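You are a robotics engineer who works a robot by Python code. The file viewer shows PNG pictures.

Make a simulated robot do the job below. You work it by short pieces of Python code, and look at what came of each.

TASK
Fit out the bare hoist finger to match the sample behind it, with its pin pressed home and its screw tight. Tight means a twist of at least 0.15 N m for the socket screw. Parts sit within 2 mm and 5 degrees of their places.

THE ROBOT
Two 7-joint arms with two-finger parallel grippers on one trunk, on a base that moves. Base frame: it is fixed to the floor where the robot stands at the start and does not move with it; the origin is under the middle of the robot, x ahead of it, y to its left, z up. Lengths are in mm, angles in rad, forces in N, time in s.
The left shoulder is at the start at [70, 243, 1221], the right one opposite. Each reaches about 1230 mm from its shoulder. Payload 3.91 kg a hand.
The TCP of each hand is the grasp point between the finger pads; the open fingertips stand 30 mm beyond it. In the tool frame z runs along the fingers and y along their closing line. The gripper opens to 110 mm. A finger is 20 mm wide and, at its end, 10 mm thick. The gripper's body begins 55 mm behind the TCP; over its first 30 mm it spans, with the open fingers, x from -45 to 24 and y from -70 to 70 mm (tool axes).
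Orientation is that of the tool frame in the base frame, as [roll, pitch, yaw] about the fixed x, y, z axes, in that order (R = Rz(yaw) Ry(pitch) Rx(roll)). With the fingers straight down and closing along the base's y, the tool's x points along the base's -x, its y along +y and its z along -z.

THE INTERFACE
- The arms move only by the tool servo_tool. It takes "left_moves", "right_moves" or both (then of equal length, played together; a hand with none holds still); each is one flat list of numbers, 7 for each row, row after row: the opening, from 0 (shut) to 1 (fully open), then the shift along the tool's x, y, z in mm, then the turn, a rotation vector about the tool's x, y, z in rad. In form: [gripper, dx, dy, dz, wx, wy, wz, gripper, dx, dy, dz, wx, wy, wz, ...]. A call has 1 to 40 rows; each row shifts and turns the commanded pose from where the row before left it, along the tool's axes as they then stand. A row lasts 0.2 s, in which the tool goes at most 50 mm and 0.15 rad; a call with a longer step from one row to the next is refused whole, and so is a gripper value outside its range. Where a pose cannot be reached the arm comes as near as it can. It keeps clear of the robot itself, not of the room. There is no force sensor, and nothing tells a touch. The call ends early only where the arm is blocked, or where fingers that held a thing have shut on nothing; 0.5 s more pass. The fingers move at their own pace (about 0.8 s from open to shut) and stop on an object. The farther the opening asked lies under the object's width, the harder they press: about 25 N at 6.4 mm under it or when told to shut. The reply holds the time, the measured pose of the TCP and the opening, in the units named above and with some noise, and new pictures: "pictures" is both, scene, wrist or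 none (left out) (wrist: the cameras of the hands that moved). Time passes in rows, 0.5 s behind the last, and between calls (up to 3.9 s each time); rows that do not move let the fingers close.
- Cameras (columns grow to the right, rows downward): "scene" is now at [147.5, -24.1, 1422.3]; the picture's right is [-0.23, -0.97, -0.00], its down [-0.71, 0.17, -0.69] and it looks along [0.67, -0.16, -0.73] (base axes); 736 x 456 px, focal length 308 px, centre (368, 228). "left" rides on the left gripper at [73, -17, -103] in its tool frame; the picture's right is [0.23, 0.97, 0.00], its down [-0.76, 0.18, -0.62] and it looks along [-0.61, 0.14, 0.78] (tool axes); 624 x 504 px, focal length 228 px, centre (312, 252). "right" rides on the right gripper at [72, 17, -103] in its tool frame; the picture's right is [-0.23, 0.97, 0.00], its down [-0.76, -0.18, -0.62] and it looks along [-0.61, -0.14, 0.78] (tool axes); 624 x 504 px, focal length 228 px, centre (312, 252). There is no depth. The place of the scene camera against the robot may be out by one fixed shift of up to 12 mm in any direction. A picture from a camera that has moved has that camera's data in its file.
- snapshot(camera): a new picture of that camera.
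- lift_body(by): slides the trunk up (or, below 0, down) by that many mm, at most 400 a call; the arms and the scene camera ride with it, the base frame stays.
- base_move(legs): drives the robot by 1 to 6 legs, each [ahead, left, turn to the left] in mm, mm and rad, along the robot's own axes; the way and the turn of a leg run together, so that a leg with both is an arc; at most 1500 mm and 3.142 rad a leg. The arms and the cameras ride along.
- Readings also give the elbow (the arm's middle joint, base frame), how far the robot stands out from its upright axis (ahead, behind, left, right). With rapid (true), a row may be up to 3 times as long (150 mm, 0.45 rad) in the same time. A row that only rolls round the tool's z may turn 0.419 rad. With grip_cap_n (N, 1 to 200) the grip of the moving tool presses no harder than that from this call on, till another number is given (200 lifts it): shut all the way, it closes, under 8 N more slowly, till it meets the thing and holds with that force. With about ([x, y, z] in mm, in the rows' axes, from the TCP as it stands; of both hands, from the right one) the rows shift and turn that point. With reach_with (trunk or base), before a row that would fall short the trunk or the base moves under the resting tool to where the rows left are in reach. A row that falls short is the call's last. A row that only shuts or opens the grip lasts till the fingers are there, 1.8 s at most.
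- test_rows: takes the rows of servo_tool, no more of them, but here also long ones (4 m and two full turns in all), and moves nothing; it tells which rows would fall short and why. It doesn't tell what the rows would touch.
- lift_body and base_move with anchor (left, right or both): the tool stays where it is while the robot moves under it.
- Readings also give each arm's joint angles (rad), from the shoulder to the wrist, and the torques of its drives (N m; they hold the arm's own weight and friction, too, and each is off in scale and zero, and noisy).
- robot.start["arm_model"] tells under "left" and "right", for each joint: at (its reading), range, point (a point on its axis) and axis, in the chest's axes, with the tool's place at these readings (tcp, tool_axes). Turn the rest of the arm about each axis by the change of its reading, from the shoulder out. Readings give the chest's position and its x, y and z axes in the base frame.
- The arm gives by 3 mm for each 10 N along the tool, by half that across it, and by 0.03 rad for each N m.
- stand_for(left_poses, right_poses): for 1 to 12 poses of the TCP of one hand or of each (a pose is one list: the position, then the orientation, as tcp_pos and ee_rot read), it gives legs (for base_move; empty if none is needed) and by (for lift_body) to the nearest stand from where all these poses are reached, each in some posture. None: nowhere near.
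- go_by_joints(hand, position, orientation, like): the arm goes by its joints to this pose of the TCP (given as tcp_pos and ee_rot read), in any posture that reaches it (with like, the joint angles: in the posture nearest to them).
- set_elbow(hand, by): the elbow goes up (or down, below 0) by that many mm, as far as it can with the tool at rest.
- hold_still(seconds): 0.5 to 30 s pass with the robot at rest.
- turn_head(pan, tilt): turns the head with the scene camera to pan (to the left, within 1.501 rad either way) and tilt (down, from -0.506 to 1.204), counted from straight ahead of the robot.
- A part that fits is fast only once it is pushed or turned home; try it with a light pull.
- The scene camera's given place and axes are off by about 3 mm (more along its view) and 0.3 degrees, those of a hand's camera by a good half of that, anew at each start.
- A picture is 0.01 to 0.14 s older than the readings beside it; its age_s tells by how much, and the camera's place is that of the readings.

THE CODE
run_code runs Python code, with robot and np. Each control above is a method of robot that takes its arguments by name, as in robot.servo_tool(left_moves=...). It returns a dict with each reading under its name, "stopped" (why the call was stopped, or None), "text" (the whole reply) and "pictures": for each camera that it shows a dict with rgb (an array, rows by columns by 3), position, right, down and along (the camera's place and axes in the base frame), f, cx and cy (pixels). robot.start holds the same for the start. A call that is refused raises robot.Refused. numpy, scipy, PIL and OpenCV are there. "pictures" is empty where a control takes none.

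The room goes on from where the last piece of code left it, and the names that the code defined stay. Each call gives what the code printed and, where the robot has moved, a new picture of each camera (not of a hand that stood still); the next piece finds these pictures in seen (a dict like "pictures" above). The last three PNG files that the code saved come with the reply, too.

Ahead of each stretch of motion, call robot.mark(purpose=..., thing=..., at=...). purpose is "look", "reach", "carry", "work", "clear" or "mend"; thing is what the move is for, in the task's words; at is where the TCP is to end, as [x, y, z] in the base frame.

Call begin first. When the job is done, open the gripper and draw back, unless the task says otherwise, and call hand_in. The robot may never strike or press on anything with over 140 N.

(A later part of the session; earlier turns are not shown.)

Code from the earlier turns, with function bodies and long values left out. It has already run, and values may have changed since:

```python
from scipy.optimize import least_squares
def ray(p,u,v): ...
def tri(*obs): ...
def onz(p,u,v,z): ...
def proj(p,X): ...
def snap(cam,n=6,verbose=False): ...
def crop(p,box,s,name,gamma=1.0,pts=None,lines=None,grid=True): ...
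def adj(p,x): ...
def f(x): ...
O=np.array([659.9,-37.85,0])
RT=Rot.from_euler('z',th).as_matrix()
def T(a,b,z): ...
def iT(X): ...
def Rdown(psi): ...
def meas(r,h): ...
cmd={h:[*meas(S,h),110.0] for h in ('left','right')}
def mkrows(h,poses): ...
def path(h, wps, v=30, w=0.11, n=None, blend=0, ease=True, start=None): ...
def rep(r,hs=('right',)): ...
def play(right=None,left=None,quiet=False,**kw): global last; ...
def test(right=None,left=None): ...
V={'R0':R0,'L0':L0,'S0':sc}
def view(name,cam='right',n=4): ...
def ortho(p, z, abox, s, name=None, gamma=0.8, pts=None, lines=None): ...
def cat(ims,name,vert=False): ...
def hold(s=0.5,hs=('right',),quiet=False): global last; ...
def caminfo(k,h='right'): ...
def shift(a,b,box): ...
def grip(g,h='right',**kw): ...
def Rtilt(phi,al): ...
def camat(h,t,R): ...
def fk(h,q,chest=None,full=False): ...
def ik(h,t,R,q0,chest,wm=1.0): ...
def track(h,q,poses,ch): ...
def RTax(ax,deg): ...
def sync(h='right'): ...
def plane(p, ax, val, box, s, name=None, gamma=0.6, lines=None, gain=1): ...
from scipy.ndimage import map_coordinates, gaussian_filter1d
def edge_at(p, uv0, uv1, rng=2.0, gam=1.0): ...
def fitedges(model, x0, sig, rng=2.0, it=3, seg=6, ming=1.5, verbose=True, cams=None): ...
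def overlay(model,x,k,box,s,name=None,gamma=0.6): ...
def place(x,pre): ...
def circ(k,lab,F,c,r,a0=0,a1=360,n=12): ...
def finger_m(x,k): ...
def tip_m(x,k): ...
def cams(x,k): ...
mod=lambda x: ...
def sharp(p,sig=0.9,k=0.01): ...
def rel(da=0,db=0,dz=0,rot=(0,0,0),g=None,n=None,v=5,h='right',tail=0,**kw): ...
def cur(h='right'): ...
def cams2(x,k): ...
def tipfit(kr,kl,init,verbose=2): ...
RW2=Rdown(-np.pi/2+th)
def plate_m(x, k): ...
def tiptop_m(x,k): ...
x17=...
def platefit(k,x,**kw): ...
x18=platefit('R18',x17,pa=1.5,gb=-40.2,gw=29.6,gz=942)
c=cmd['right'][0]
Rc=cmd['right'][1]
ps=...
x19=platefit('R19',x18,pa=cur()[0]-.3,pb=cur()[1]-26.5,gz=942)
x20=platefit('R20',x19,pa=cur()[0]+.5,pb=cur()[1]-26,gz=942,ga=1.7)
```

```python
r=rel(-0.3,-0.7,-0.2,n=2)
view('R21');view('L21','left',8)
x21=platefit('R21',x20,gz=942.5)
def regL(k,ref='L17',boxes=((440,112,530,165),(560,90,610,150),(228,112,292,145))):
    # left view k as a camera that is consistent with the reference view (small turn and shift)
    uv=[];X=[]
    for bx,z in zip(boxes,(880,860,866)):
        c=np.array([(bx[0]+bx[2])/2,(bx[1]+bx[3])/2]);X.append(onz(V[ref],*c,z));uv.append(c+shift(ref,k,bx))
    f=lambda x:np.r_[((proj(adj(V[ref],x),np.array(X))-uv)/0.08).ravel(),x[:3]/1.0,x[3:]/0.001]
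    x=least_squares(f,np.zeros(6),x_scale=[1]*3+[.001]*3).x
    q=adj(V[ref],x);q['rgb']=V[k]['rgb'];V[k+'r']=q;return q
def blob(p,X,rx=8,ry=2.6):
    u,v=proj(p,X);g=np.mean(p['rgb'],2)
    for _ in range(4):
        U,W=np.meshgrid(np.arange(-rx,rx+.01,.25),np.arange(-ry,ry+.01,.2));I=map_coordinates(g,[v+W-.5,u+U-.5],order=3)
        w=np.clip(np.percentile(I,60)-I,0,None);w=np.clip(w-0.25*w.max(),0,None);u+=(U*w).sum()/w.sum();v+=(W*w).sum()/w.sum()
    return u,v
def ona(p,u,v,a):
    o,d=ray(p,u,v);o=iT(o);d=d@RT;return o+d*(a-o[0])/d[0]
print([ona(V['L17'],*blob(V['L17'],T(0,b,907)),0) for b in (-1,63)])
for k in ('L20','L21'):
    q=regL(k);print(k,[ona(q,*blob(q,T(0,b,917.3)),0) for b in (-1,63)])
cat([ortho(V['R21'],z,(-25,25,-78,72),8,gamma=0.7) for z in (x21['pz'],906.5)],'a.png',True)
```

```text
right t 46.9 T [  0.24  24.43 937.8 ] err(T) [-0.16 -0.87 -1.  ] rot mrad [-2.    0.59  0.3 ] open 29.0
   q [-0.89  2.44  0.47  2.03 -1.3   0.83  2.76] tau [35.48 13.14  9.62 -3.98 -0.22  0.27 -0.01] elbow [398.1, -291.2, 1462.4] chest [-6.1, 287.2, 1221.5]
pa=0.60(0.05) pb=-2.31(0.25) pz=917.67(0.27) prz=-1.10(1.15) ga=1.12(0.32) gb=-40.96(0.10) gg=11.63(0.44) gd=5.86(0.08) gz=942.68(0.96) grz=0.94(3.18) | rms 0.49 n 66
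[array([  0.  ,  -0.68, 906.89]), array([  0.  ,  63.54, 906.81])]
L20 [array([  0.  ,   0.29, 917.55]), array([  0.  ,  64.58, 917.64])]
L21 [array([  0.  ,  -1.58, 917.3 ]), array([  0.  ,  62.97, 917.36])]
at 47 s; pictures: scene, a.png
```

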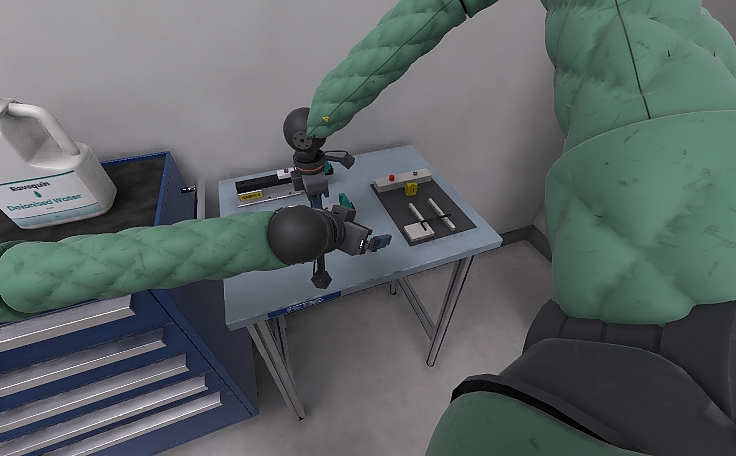

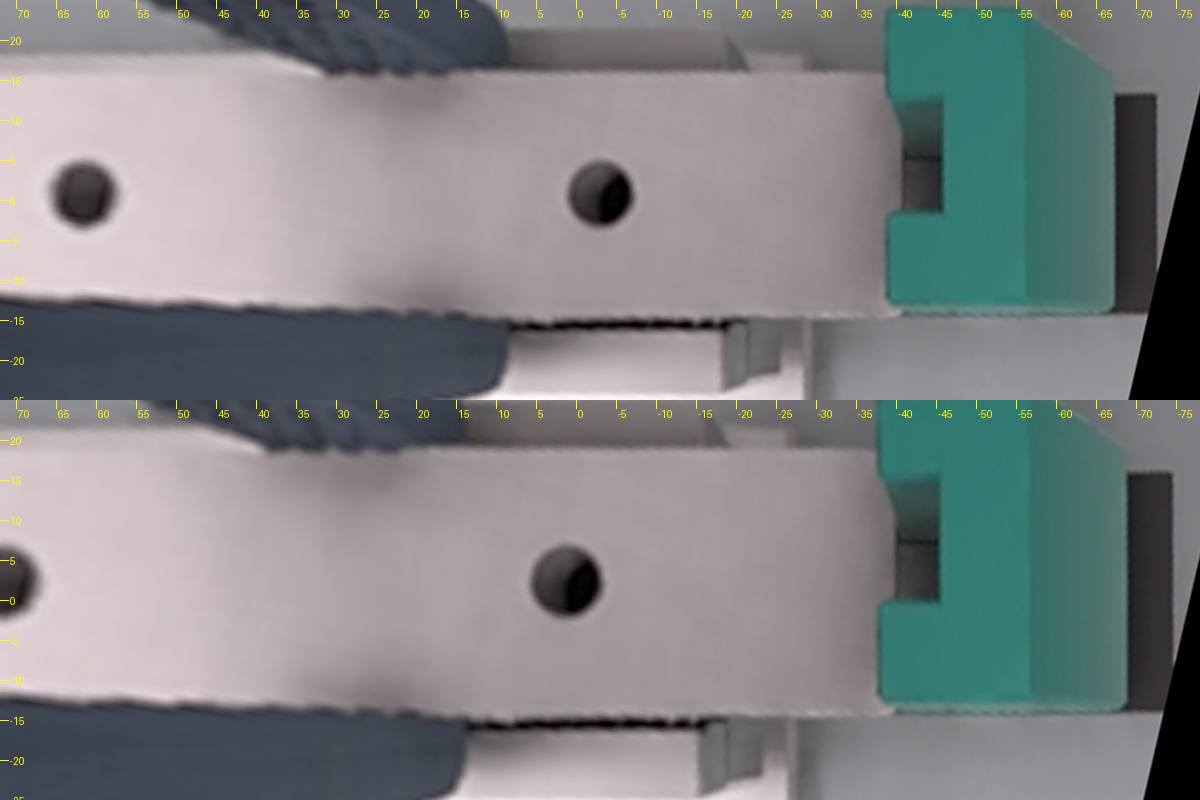

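```python
r=rel(0.15,0.4,0,n=1)
view('R22');view('L22','left',8)
x22=platefit('R22',x20,gz=942.5,pb=-2,pa=.7,gb=-40.8)
for k in ('L22',):
    q=regL(k);print(k,[ona(q,*blob(q,T(0,b,917.3)),0) for b in (-1,63)])
cat([ortho(V['R22'],z,(-25,25,-78,72),8,gamma=0.7) for z in (x22['pz'],906.5)],'a.png',True)
```

```text
right t 47.4 T [  0.84  24.9  939.5 ] err(T) [ 0.29 -0.8   0.7 ] rot mrad [-2.    0.59  0.3 ] open 29.0
   q [-0.89  2.44  0.47  2.03 -1.3   0.83  2.76] tau [36.42 14.44 11.72 -3.67 -0.22  0.32 -0.02] elbow [402.1, -290.5, 1462.6] chest [-6.1, 287.2, 1221.5]
pa=1.00(0.03) pb=-1.01(0.10) pz=919.08(0.15) prz=-0.97(0.97) ga=0.92(0.14) gb=-40.80(2.00) gg=12.11(0.14) gd=5.84(1.00) gz=942.66(0.47) grz=-9.34(10.73) | rms 0.15 n 61
L22 [array([  0.  ,  -1.02, 917.61]), array([  0.  ,  63.34, 917.69])]
at 47 s; pictures: scene, a.png
```

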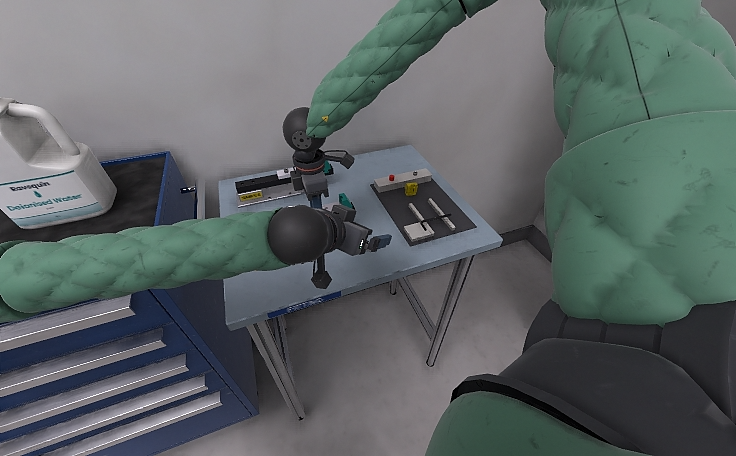

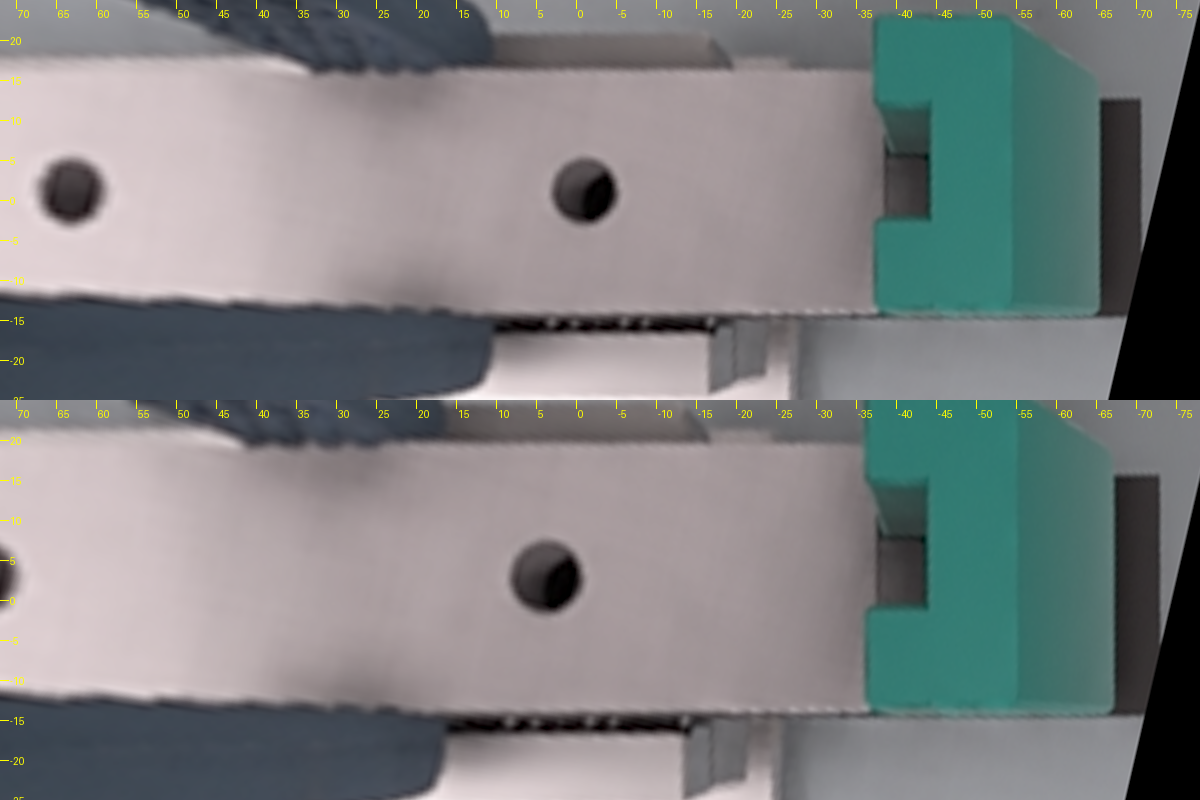

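```python
robot.mark(purpose='clear',thing='plate',at=(cmd['right'][0]+[0,0,35]).tolist())
r=grip(42)
view('R23');view('L23','left',8)
r=play(right=path('right',[(cmd['right'][0]+[0,0,35],None,None)],n=3))
view('R24');view('L24','left',8)
for k in ('L23','L24'):
    q=regL(k);print(k,[ona(q,*blob(q,T(0,b,917.3)),0) for b in (-1,63)])
cat([ortho(V['R24'],z,(-25,25,-78,92),7,gamma=0.7) for z in (917,906.5)],'a.png',True)
cat([ortho(V[k],891,(90,130,-255,-215),7) for k in ('R1','R2c','R3','R14')],'b.png')
cat([ortho(V[k],885,(95,125,-328,-298),10) for k in ('R1','R3','R4','R6')],'c.png')
```

```text
right t 48.2 T [  0.67  24.75 939.  ] err(T) [ 0.12 -0.95  0.2 ] rot mrad [1.   1.59 2.3 ] open 41.5
   q [-0.89  2.44  0.47  2.02 -1.3   0.83  2.76] tau [35.68 14.33 10.63 -4.5  -0.39  0.25 -0.06] elbow [398.4, -292.2, 1461.5] chest [-6.1, 287.2, 1221.4]
right t 49.3 T [  0.45  24.8  973.8 ] err(T) [-0.1 -0.9 -0. ] rot mrad [ 1.   -0.59  2.3 ] open 41.5
   q [-0.84  2.42  0.49  2.04 -1.26  0.89  2.73] tau [33.51 14.79 10.94 -3.75 -0.05  0.41 -0.02] elbow [380.3, -300.5, 1476.4] chest [-6.3, 287.1, 1221.8]
L23 [array([ -0.  ,  -0.86, 916.86]), array([  0.  ,  63.46, 916.89])]
L24 [array([  0.  ,  -1.06, 916.91]), array([  0.  ,  63.31, 916.85])]
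at 49 s; pictures: scene, right, a.png, b.png, c.png
```

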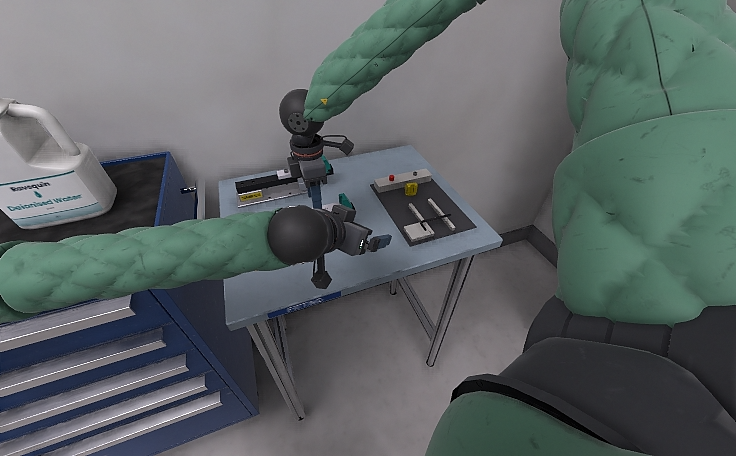

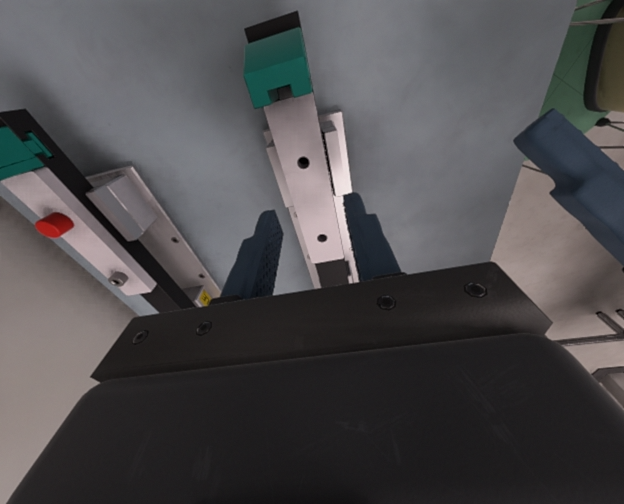

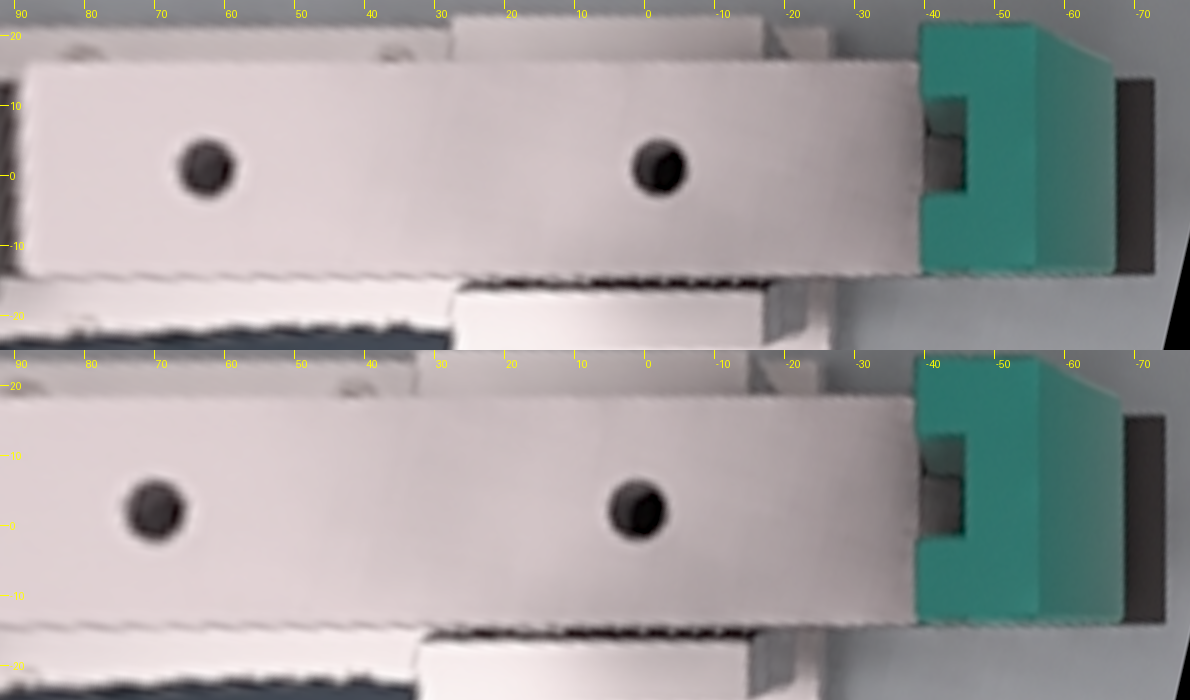

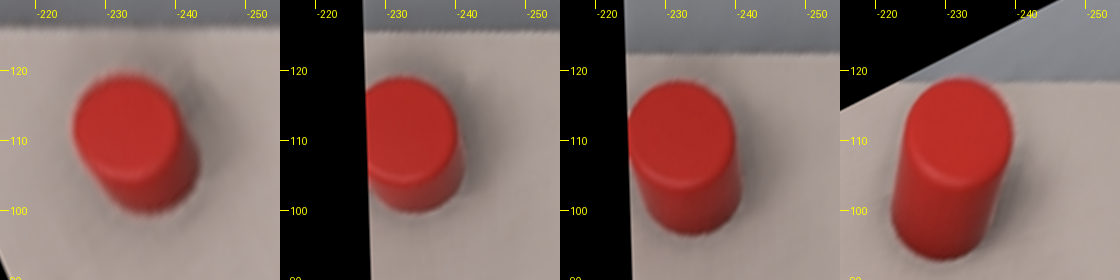

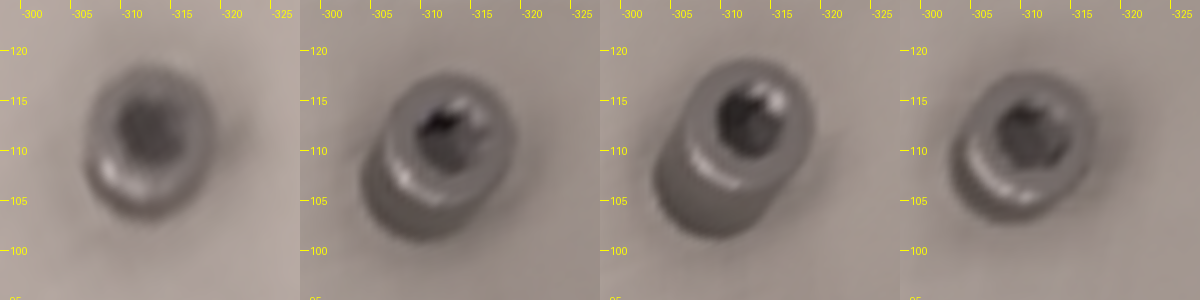

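```python
robot.mark(purpose='reach',thing='pin',at=T(112,-231.3,909).tolist())
pr=path('right',[(T(25,-20,988),RW2,None),(T(108,-220,965),RW2,32),(T(112,-231,930),None,30)],blend=1.2)
test(right=pr);r=play(right=pr)
view('R25');view('L25','left',4)
def fingers_uv(p):
    pass
crop(V['R25'],(255,140,365,240),9,'a.png',0.7)
cat([ortho(V['R25'],z,(80,145,-255,-205),12) for z in (891,900)],'b.png')
```

```text
every row is in reach
right t 52.4 T [ 109.08 -231.61  928.9 ] err(T) [-2.92 -0.61 -1.1 ] rot mrad [-2.   -0.59 -4.7 ] open 31.3
   q [-0.84  2.12  0.36  1.73 -1.25  0.99  2.22] tau [30.53 25.65 11.7  -5.2   0.    0.45  0.06] elbow [288.8, -408.6, 1391.1] chest [-7.1, 284.9, 1220.3]
at 52 s; pictures: scene, right, a.png, b.png
```

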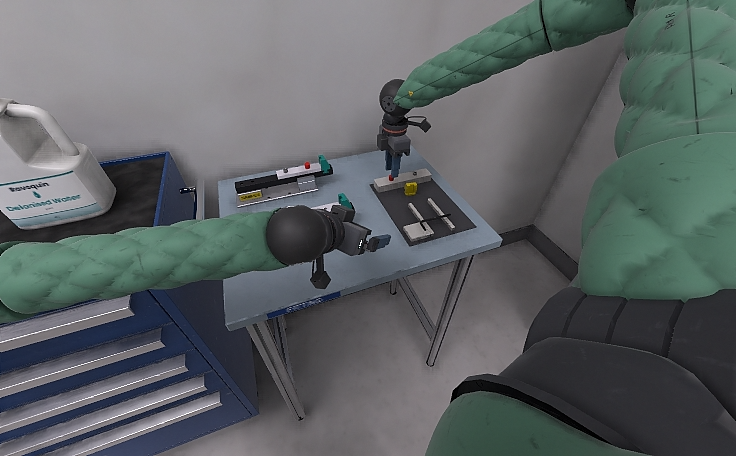

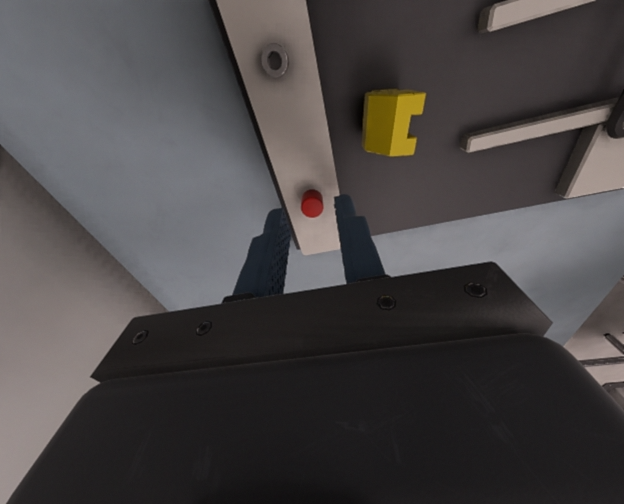

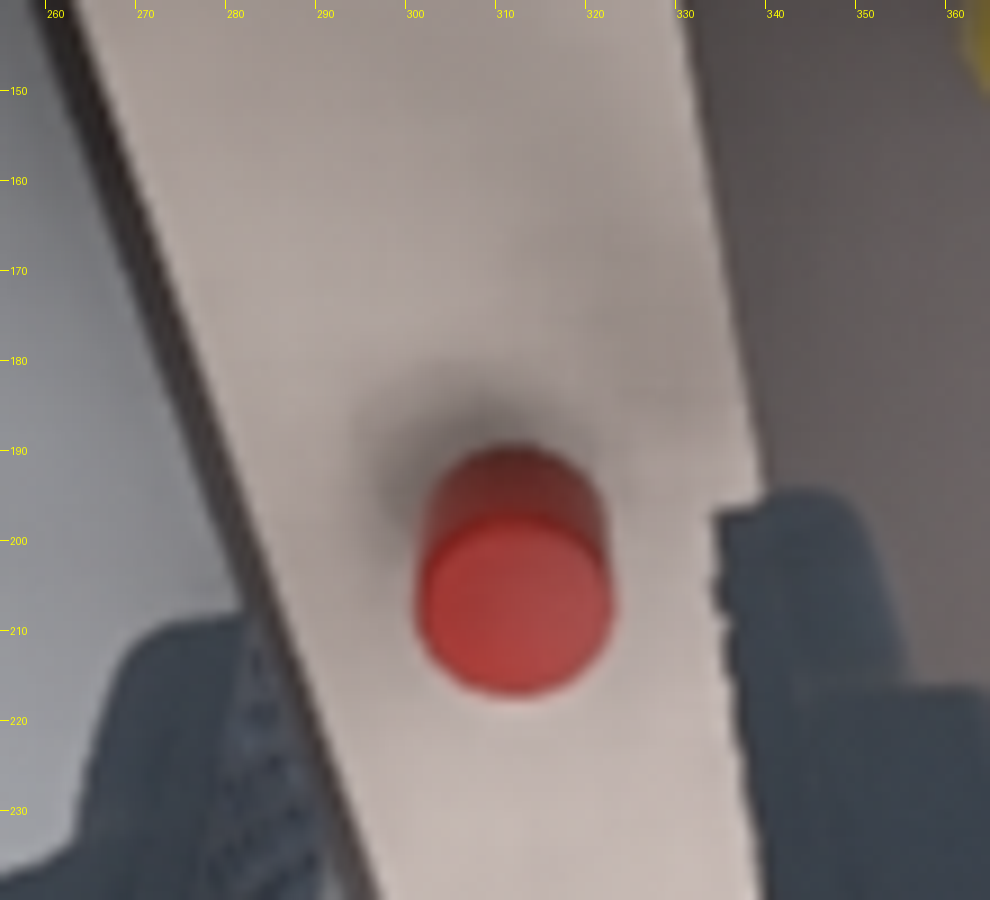

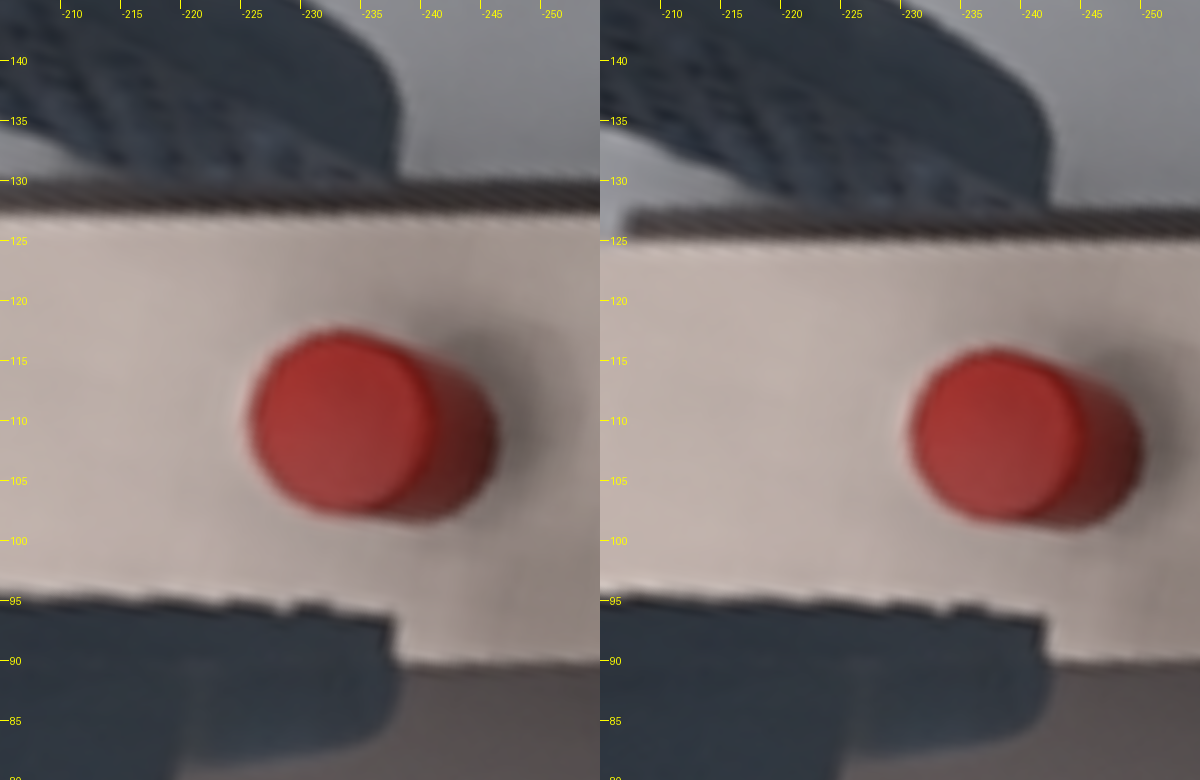

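```python
ks=[k for k in V if k[0]=='R']
A=[]
for k in ks:
    p=V[k];t,R=meas(p['rd'],'right');A.append(np.r_[R.T@(p['position']-t),R.T@p['right'],R.T@p['down'],R.T@p['along']])
A=np.array(A);m=A.mean(0);print(np.round(m,4).tolist(),A.std(0)[:3])
U,_,W=np.linalg.svd(m[3:].reshape(3,3));M=U@W
CT=dict(position=m[:3],right=M[0],down=M[1],along=M[2],f=228.2,cx=312,cy=252)
def tz(u,v,z): return onz(CT,u,v,z)
print('finger corners',tz(275,209,30),tz(341.4,194.6,30),'open 40.9')
print('tip top',(tz(280,223.5,5.5)+tz(333,212.3,5.5))/2,'tip bottom',(tz(285.3,196.8,40)+tz(329,186.8,40))/2)
for k,x in (('R17',x17),('R19',x19),('R20',x20)):
    uv=proj(V[k],T(x['pa'],x['pb'],x['pz']));print('plate hole',uv,tz(*uv,21), V[k]['position'][2]-x['pz'])
print('pin',[tz(312,207.6,z) for z in (37,38,39,40)])
plane(V['L25'],'a',111,(-335,-195,850,930),9,'a.png',gain=1.3)
```

```text
[72.1622, 16.7537, -103.5423, -0.2271, 0.9739, -0.0003, -0.7612, -0.1777, -0.6237, -0.6074, -0.1414, 0.7817] [1.48 0.73 0.85]
finger corners [  8.73 -22.73  30.  ] [ 8.81 20.84 30.  ] open 40.9
tip top [11.31 -0.75  5.5 ] tip bottom [11.21 -0.95 40.  ]
plate hole [301.11 183.93] [24.61 -0.61 21.  ] 122.71951304348852
plate hole [301.1  184.21] [24.45 -0.65 21.  ] 122.94472654745482
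plate hole [301.11 184.27] [24.42 -0.66 21.  ] 123.12439646369455
pin [array([ 0.68,  0.12, 37.  ]), array([ 0.17,  0.01, 38.  ]), array([-0.34, -0.11, 39.  ]), array([-0.85, -0.23, 40.  ])]
at 52 s; pictures: a.png
```

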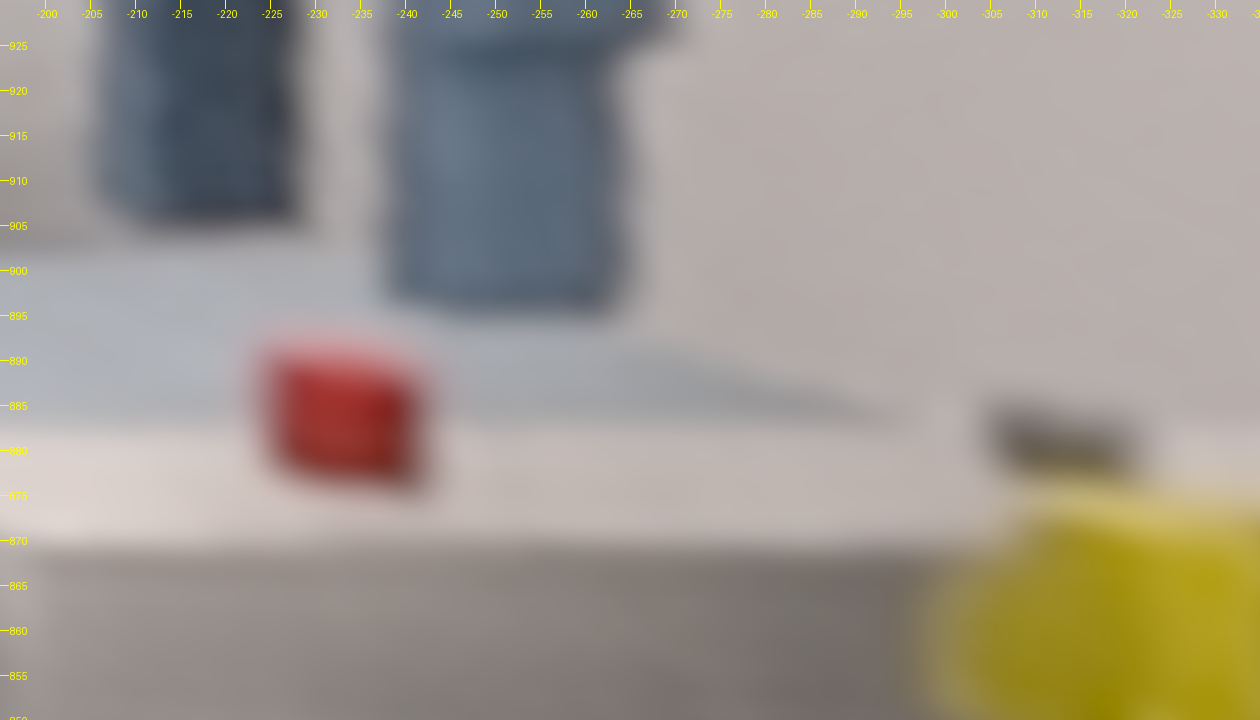

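```python
r=rel(-0.7,-0.6,-21,g=25,n=3)
view('R26');view('L26','left',4)
def toolview(k):
    q=dict(CT);q['rgb']=V[k]['rgb']
    # a pseudo table frame: a=x_tool, b=-y_tool, z=-z_tool
    Mx=RT@np.diag([1,-1,-1.]);q['position']=O+Mx@CT['position']
    for j in ('right','down','along'): q[j]=Mx@CT[j]
    V[k+'t']=q;return k+'t'
def topfit(k,z,r,xy=(0,0),arc=(90,270),free_z=False):
    kt=toolview(k);mod=lambda x:circ(kt,'c',place(x,'c'),(0,0,0),x['r'],*arc,n=10)
    x=fitedges(mod,dict(ca=xy[0],cb=-xy[1],cz=-z,r=r),dict(ca=2,cb=2,r=.05 if free_z else .5,cz=3 if free_z else .001),rng=3,verbose=0)
    print('tool x %.2f y %.2f z %.2f r %.2f'%(x['ca'],-x['cb'],-x['cz'],x['r']));return mod,x,kt
mod,x,kt=topfit('R26',17,7.6,(-.4,-.7),(60,300));overlay(mod,x,kt,(265,170,355,255),10,'a.png')
plane(V['L26'],'a',111,(-275,-195,850,930),9,'b.png',gain=1.3)
```

```text
right t 54.2 T [ 112.1  -232.06  908.1 ] err(T) [ 0.8  -0.46 -0.9 ] rot mrad [-0.   -0.59 -4.7 ] open 24.1
   q [-0.89  2.12  0.37  1.71 -1.27  0.96  2.22] tau [32.64 25.25 13.07 -3.74 -0.32  0.47  0.09] elbow [299.0, -407.6, 1382.1] chest [-8.0, 284.9, 1220.7]
tool x 0.17 y 0.96 z 17.00 r 7.85
at 54 s; pictures: scene, right, a.png, b.png
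```

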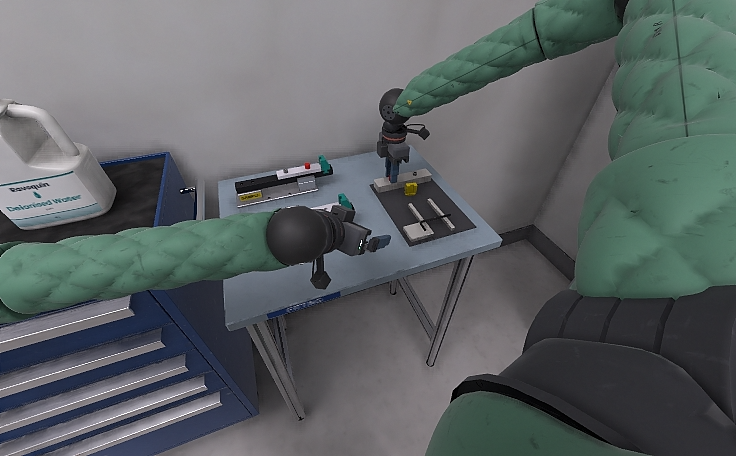

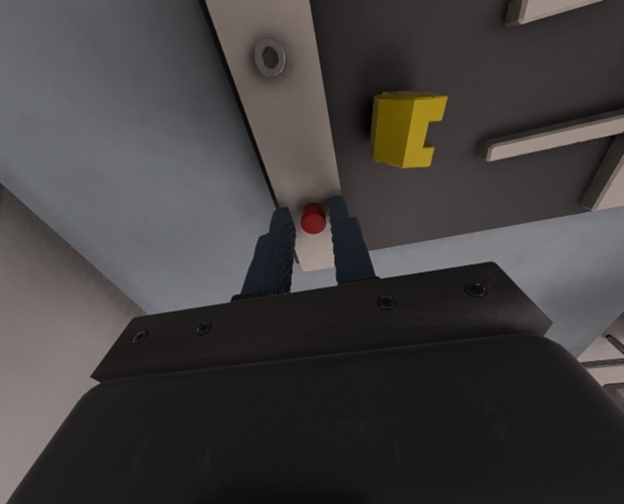

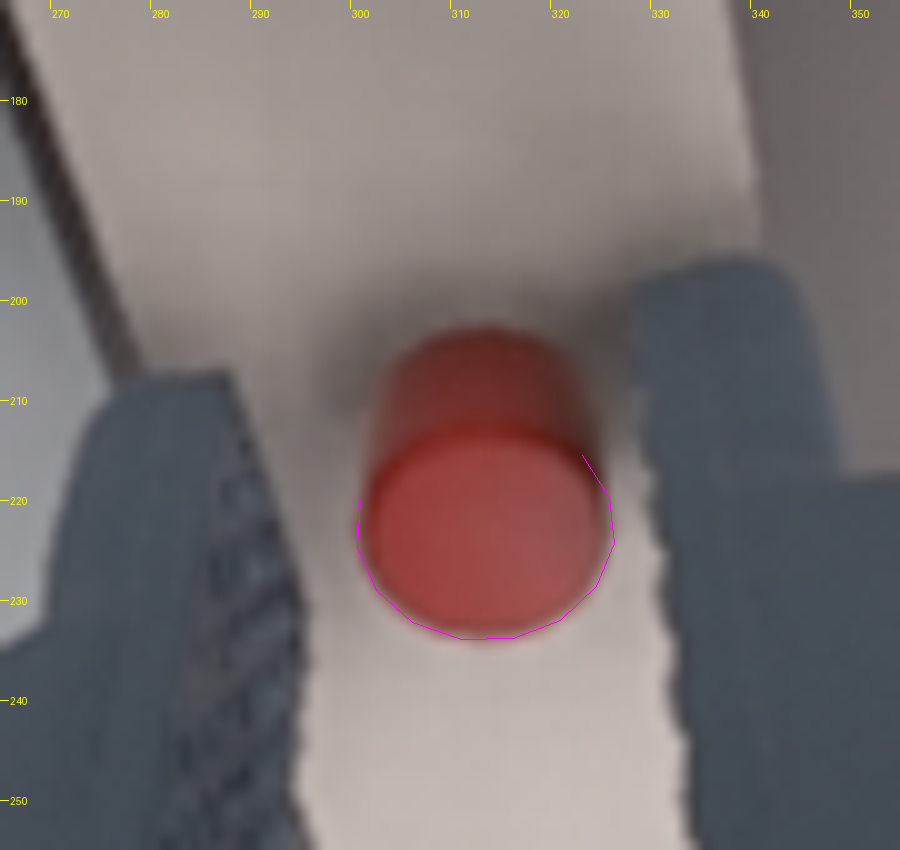

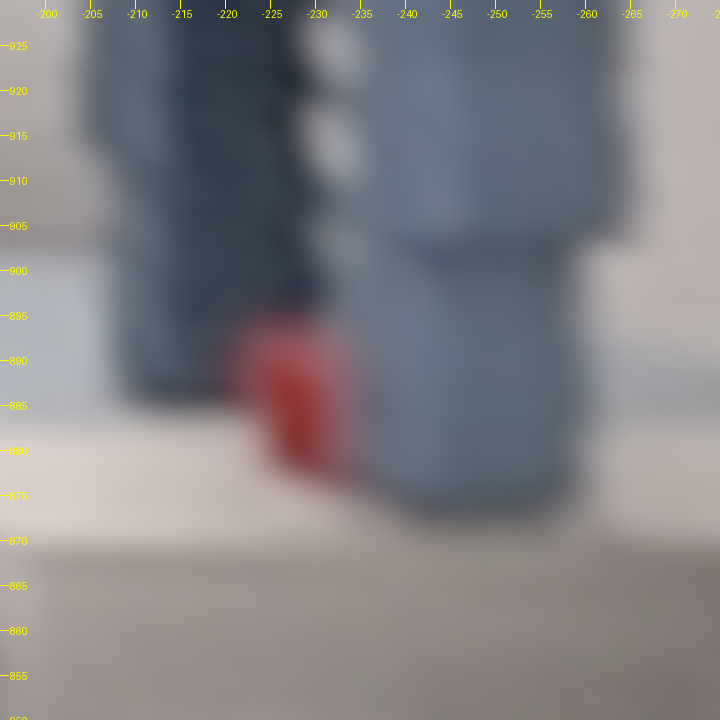

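```python
r=rel(-1.5,-0.3,0,n=2)
view('R27');topfit('R27',17,7.8,(0,-.7),(60,300))
r=grip(0)
view('R28');mod,x,kt=topfit('R28',17,7.8,(0,-.7),(110,250));overlay(mod,x,kt,(265,170,355,255),10,'a.png')
```

```text
right t 54.7 T [ 110.22 -232.76  909.1 ] err(T) [ 0.42 -0.86  0.1 ] rot mrad [-0.01 -2.59 -4.7 ] open 24.1
   q [-0.88  2.12  0.37  1.72 -1.27  0.96  2.22] tau [31.16 24.94 13.03 -3.57 -0.42  0.22 -0.04] elbow [294.4, -409.0, 1382.5] chest [-8.0, 284.9, 1220.7]
tool x 0.16 y -0.61 z 17.00 r 7.95
right t 55.5 T [ 109.75 -232.57  908.9 ] err(T) [-0.05 -0.67 -0.1 ] rot mrad [ 4.  -0.6 -2.7] open 14.5
   q [-0.88  2.12  0.37  1.72 -1.27  0.96  2.22] tau [32.12 25.15 12.51 -4.44 -0.21  0.23 -0.17] elbow [296.6, -410.2, 1383.7] chest [-8.0, 284.9, 1220.7]
tool x -0.36 y -0.66 z 17.00 r 7.67
at 56 s; pictures: scene, right, a.png
```

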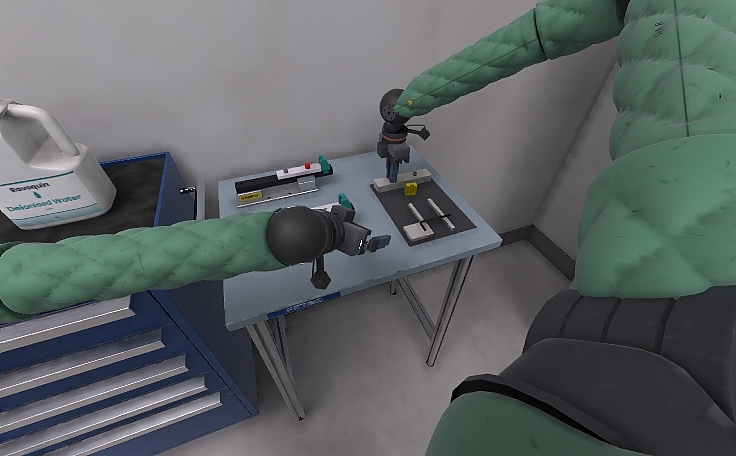

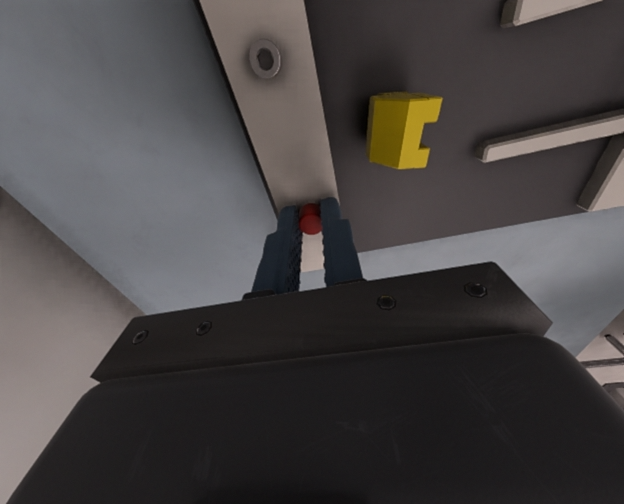

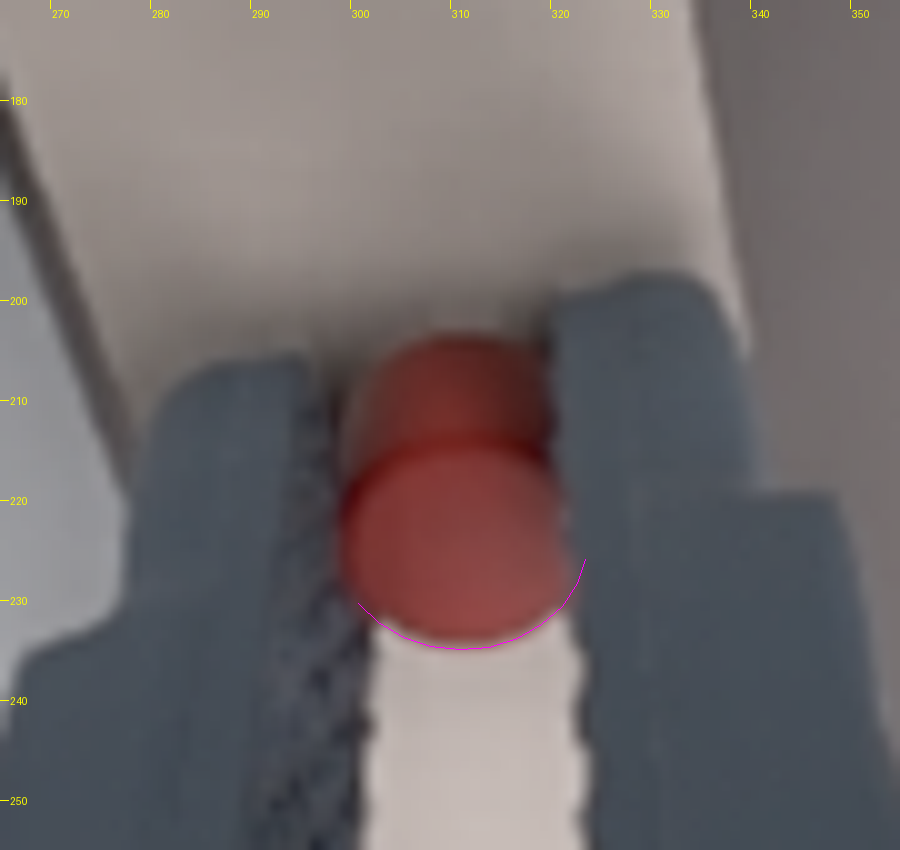

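```python
robot.mark(purpose='carry',thing='pin',at=T(0.3,-0.7,950).tolist())
c=cmd['right'][0];Rc=cmd['right'][1]
up=[(c+[0,0,d],Rc,0) for d in (3,9,17,27,40)]
pr=up+path('right',[(T(100,-200,990),None,None),(T(42,-20,1005),None,None),(T(0.3,-0.7,992),None,None),(T(0.3,-0.7,982),None,None)],start=up[-1],blend=1.0)
test(right=pr);r=play(right=pr)
view('R29');view('L29','left',8)
crop(V['R29'],(265,160,355,250),10,'a.png',0.7)
plane(regL('L29'),'a',0,(-40,40,900,975),12,'b.png',gain=1.3)
```

```text
every row is in reach
right t 59.7 T [  1.43  -0.71 981.1 ] err(T) [ 1.13 -0.01 -0.9 ] rot mrad [ 4.  -0.6 -2.7] open 14.5
   q [-0.81  2.38  0.46  2.04 -1.26  0.91  2.7 ] tau [34.73 18.09 10.65 -4.84 -0.18  0.28 -0.19] elbow [362.1, -317.4, 1475.7] chest [-6.9, 285.6, 1220.9]
at 60 s; pictures: scene, right, a.png, b.png
```

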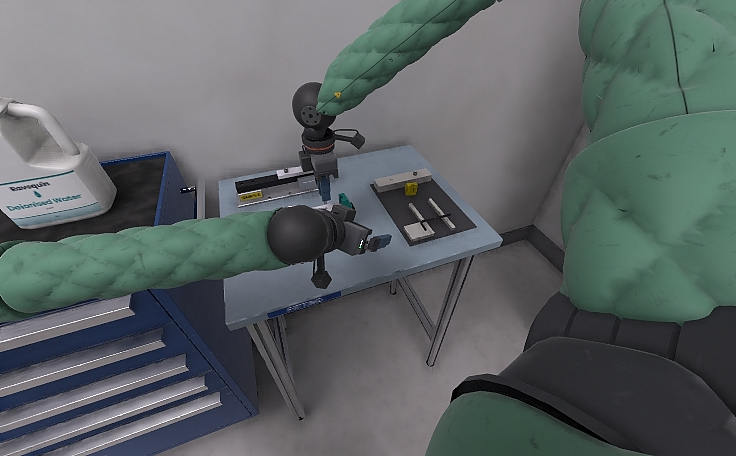

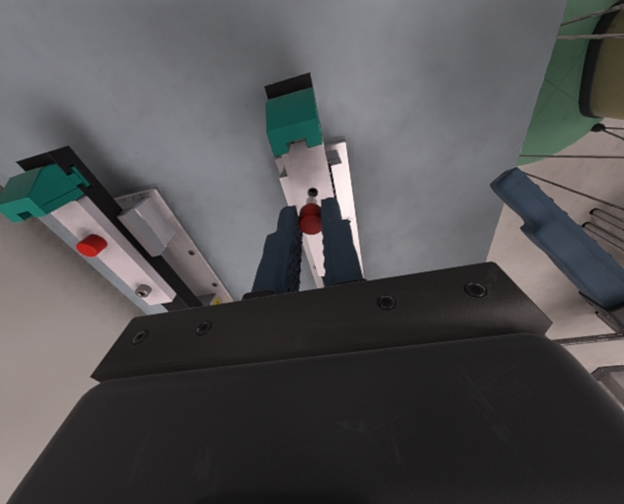

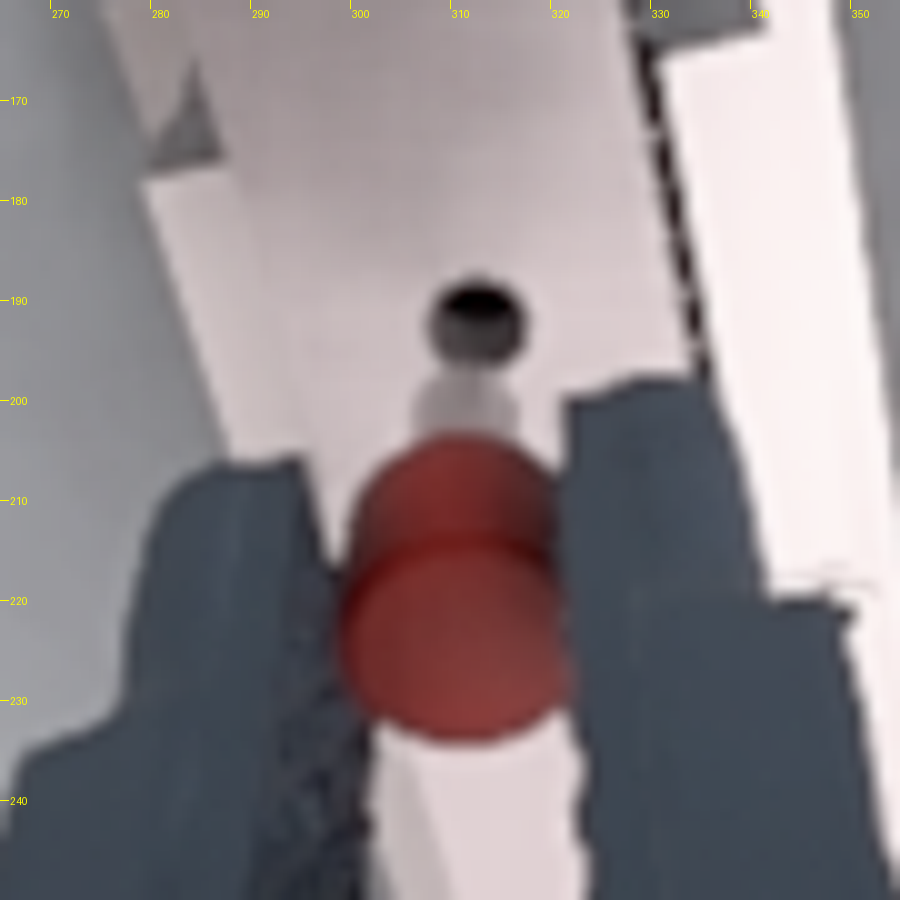

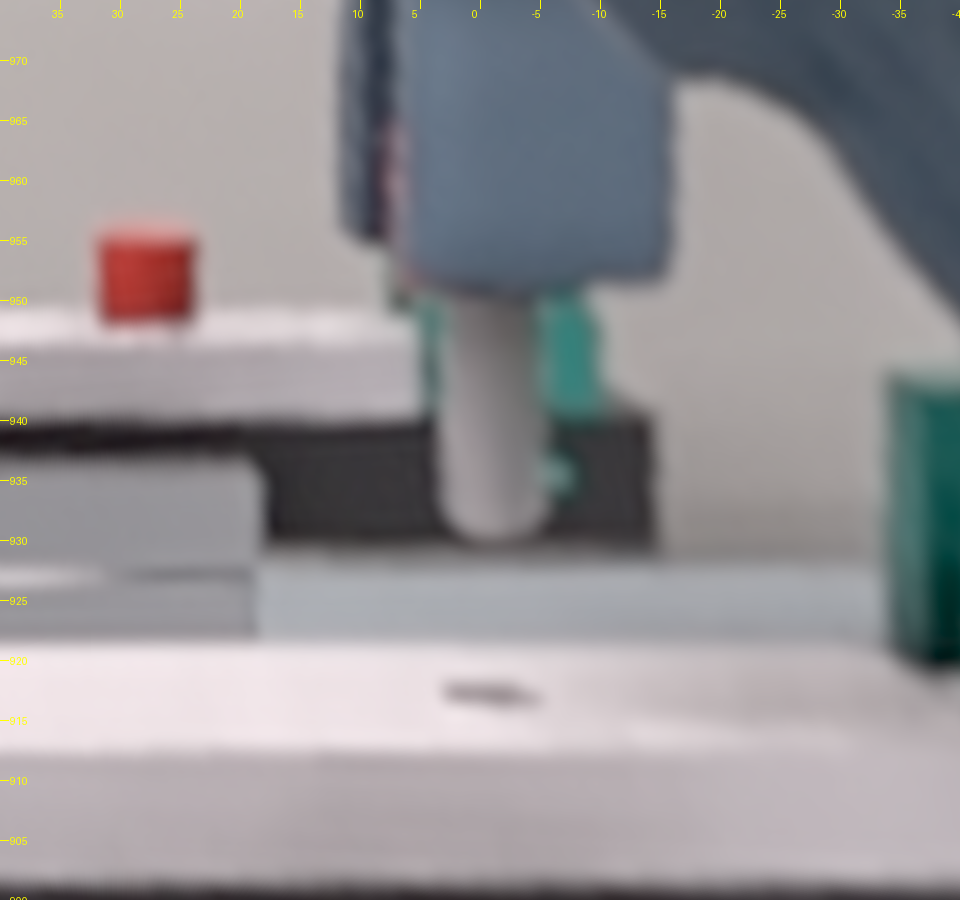

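```python
def holefit(k,b,z=917,arc=(0,360)):
    x=fitedges(lambda x:circ(k,'h',place(x,'h'),(0,0,0),x['r'],*arc,n=10),dict(ha=0.5,hb=b,hz=z,r=4.1),dict(ha=2,hb=2,r=.1),rng=3,it=4,verbose=0);return np.array([x['ha'],x['hb']])
def shankL(k,b,z0,z1,r=4):
    q=V[k+'r'];o=[]
    for s_ in (1,-1):
        uv=proj(q,np.array([T(0,b+s_*r*1.03,z0),T(0,b+s_*r*1.03,z1)]));e=edge_at(q,uv[0],uv[1],2.5)
        o.append(np.nan if e is None else ona(q,*e[0],0)[1])
    return np.mean(o),o
print('hole',holefit('R29',-1.5),'shank',iT(onz(V['R29'],311.4,201.3,933)),'head',iT(onz(V['R29'],*proj(CT,[-.1,-.66,17]),964.8)))
print(shankL('L29',-1,936.5,939.5),shankL('L29',-1,941,949))
r=rel(0,0.2,-11.5,n=3)
view('R30');view('L30','left',8);q=regL('L30')
crop(V['R30'],(265,160,355,250),10,'a.png',0.7)
plane(q,'a',0,(-40,40,900,975),12,'b.png',gain=1.3)
```

```text
hole [ 1.27 -0.54] shank [  2.22  -1.32 933.  ] head [  2.34  -1.59 964.8 ]
(np.float64(-1.2048973771567297), [np.float64(3.2792911925635337), np.float64(-5.689085946876993)]) (np.float64(-0.08836044575445712), [np.float64(5.135742969207357), np.float64(-5.312463860716271)])
right t 61.1 T [  1.15   0.36 969.8 ] err(T) [ 0.85  0.86 -0.7 ] rot mrad [ 4.  -0.6 -2.7] open 14.5
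   q [-0.82  2.38  0.46  2.04 -1.27  0.89  2.71] tau [33.95 16.31 10.16 -4.2  -0.42  0.23 -0.01] elbow [368.2, -313.3, 1472.1] chest [-6.9, 285.7, 1220.9]
at 61 s; pictures: scene, right, a.png, b.png
```

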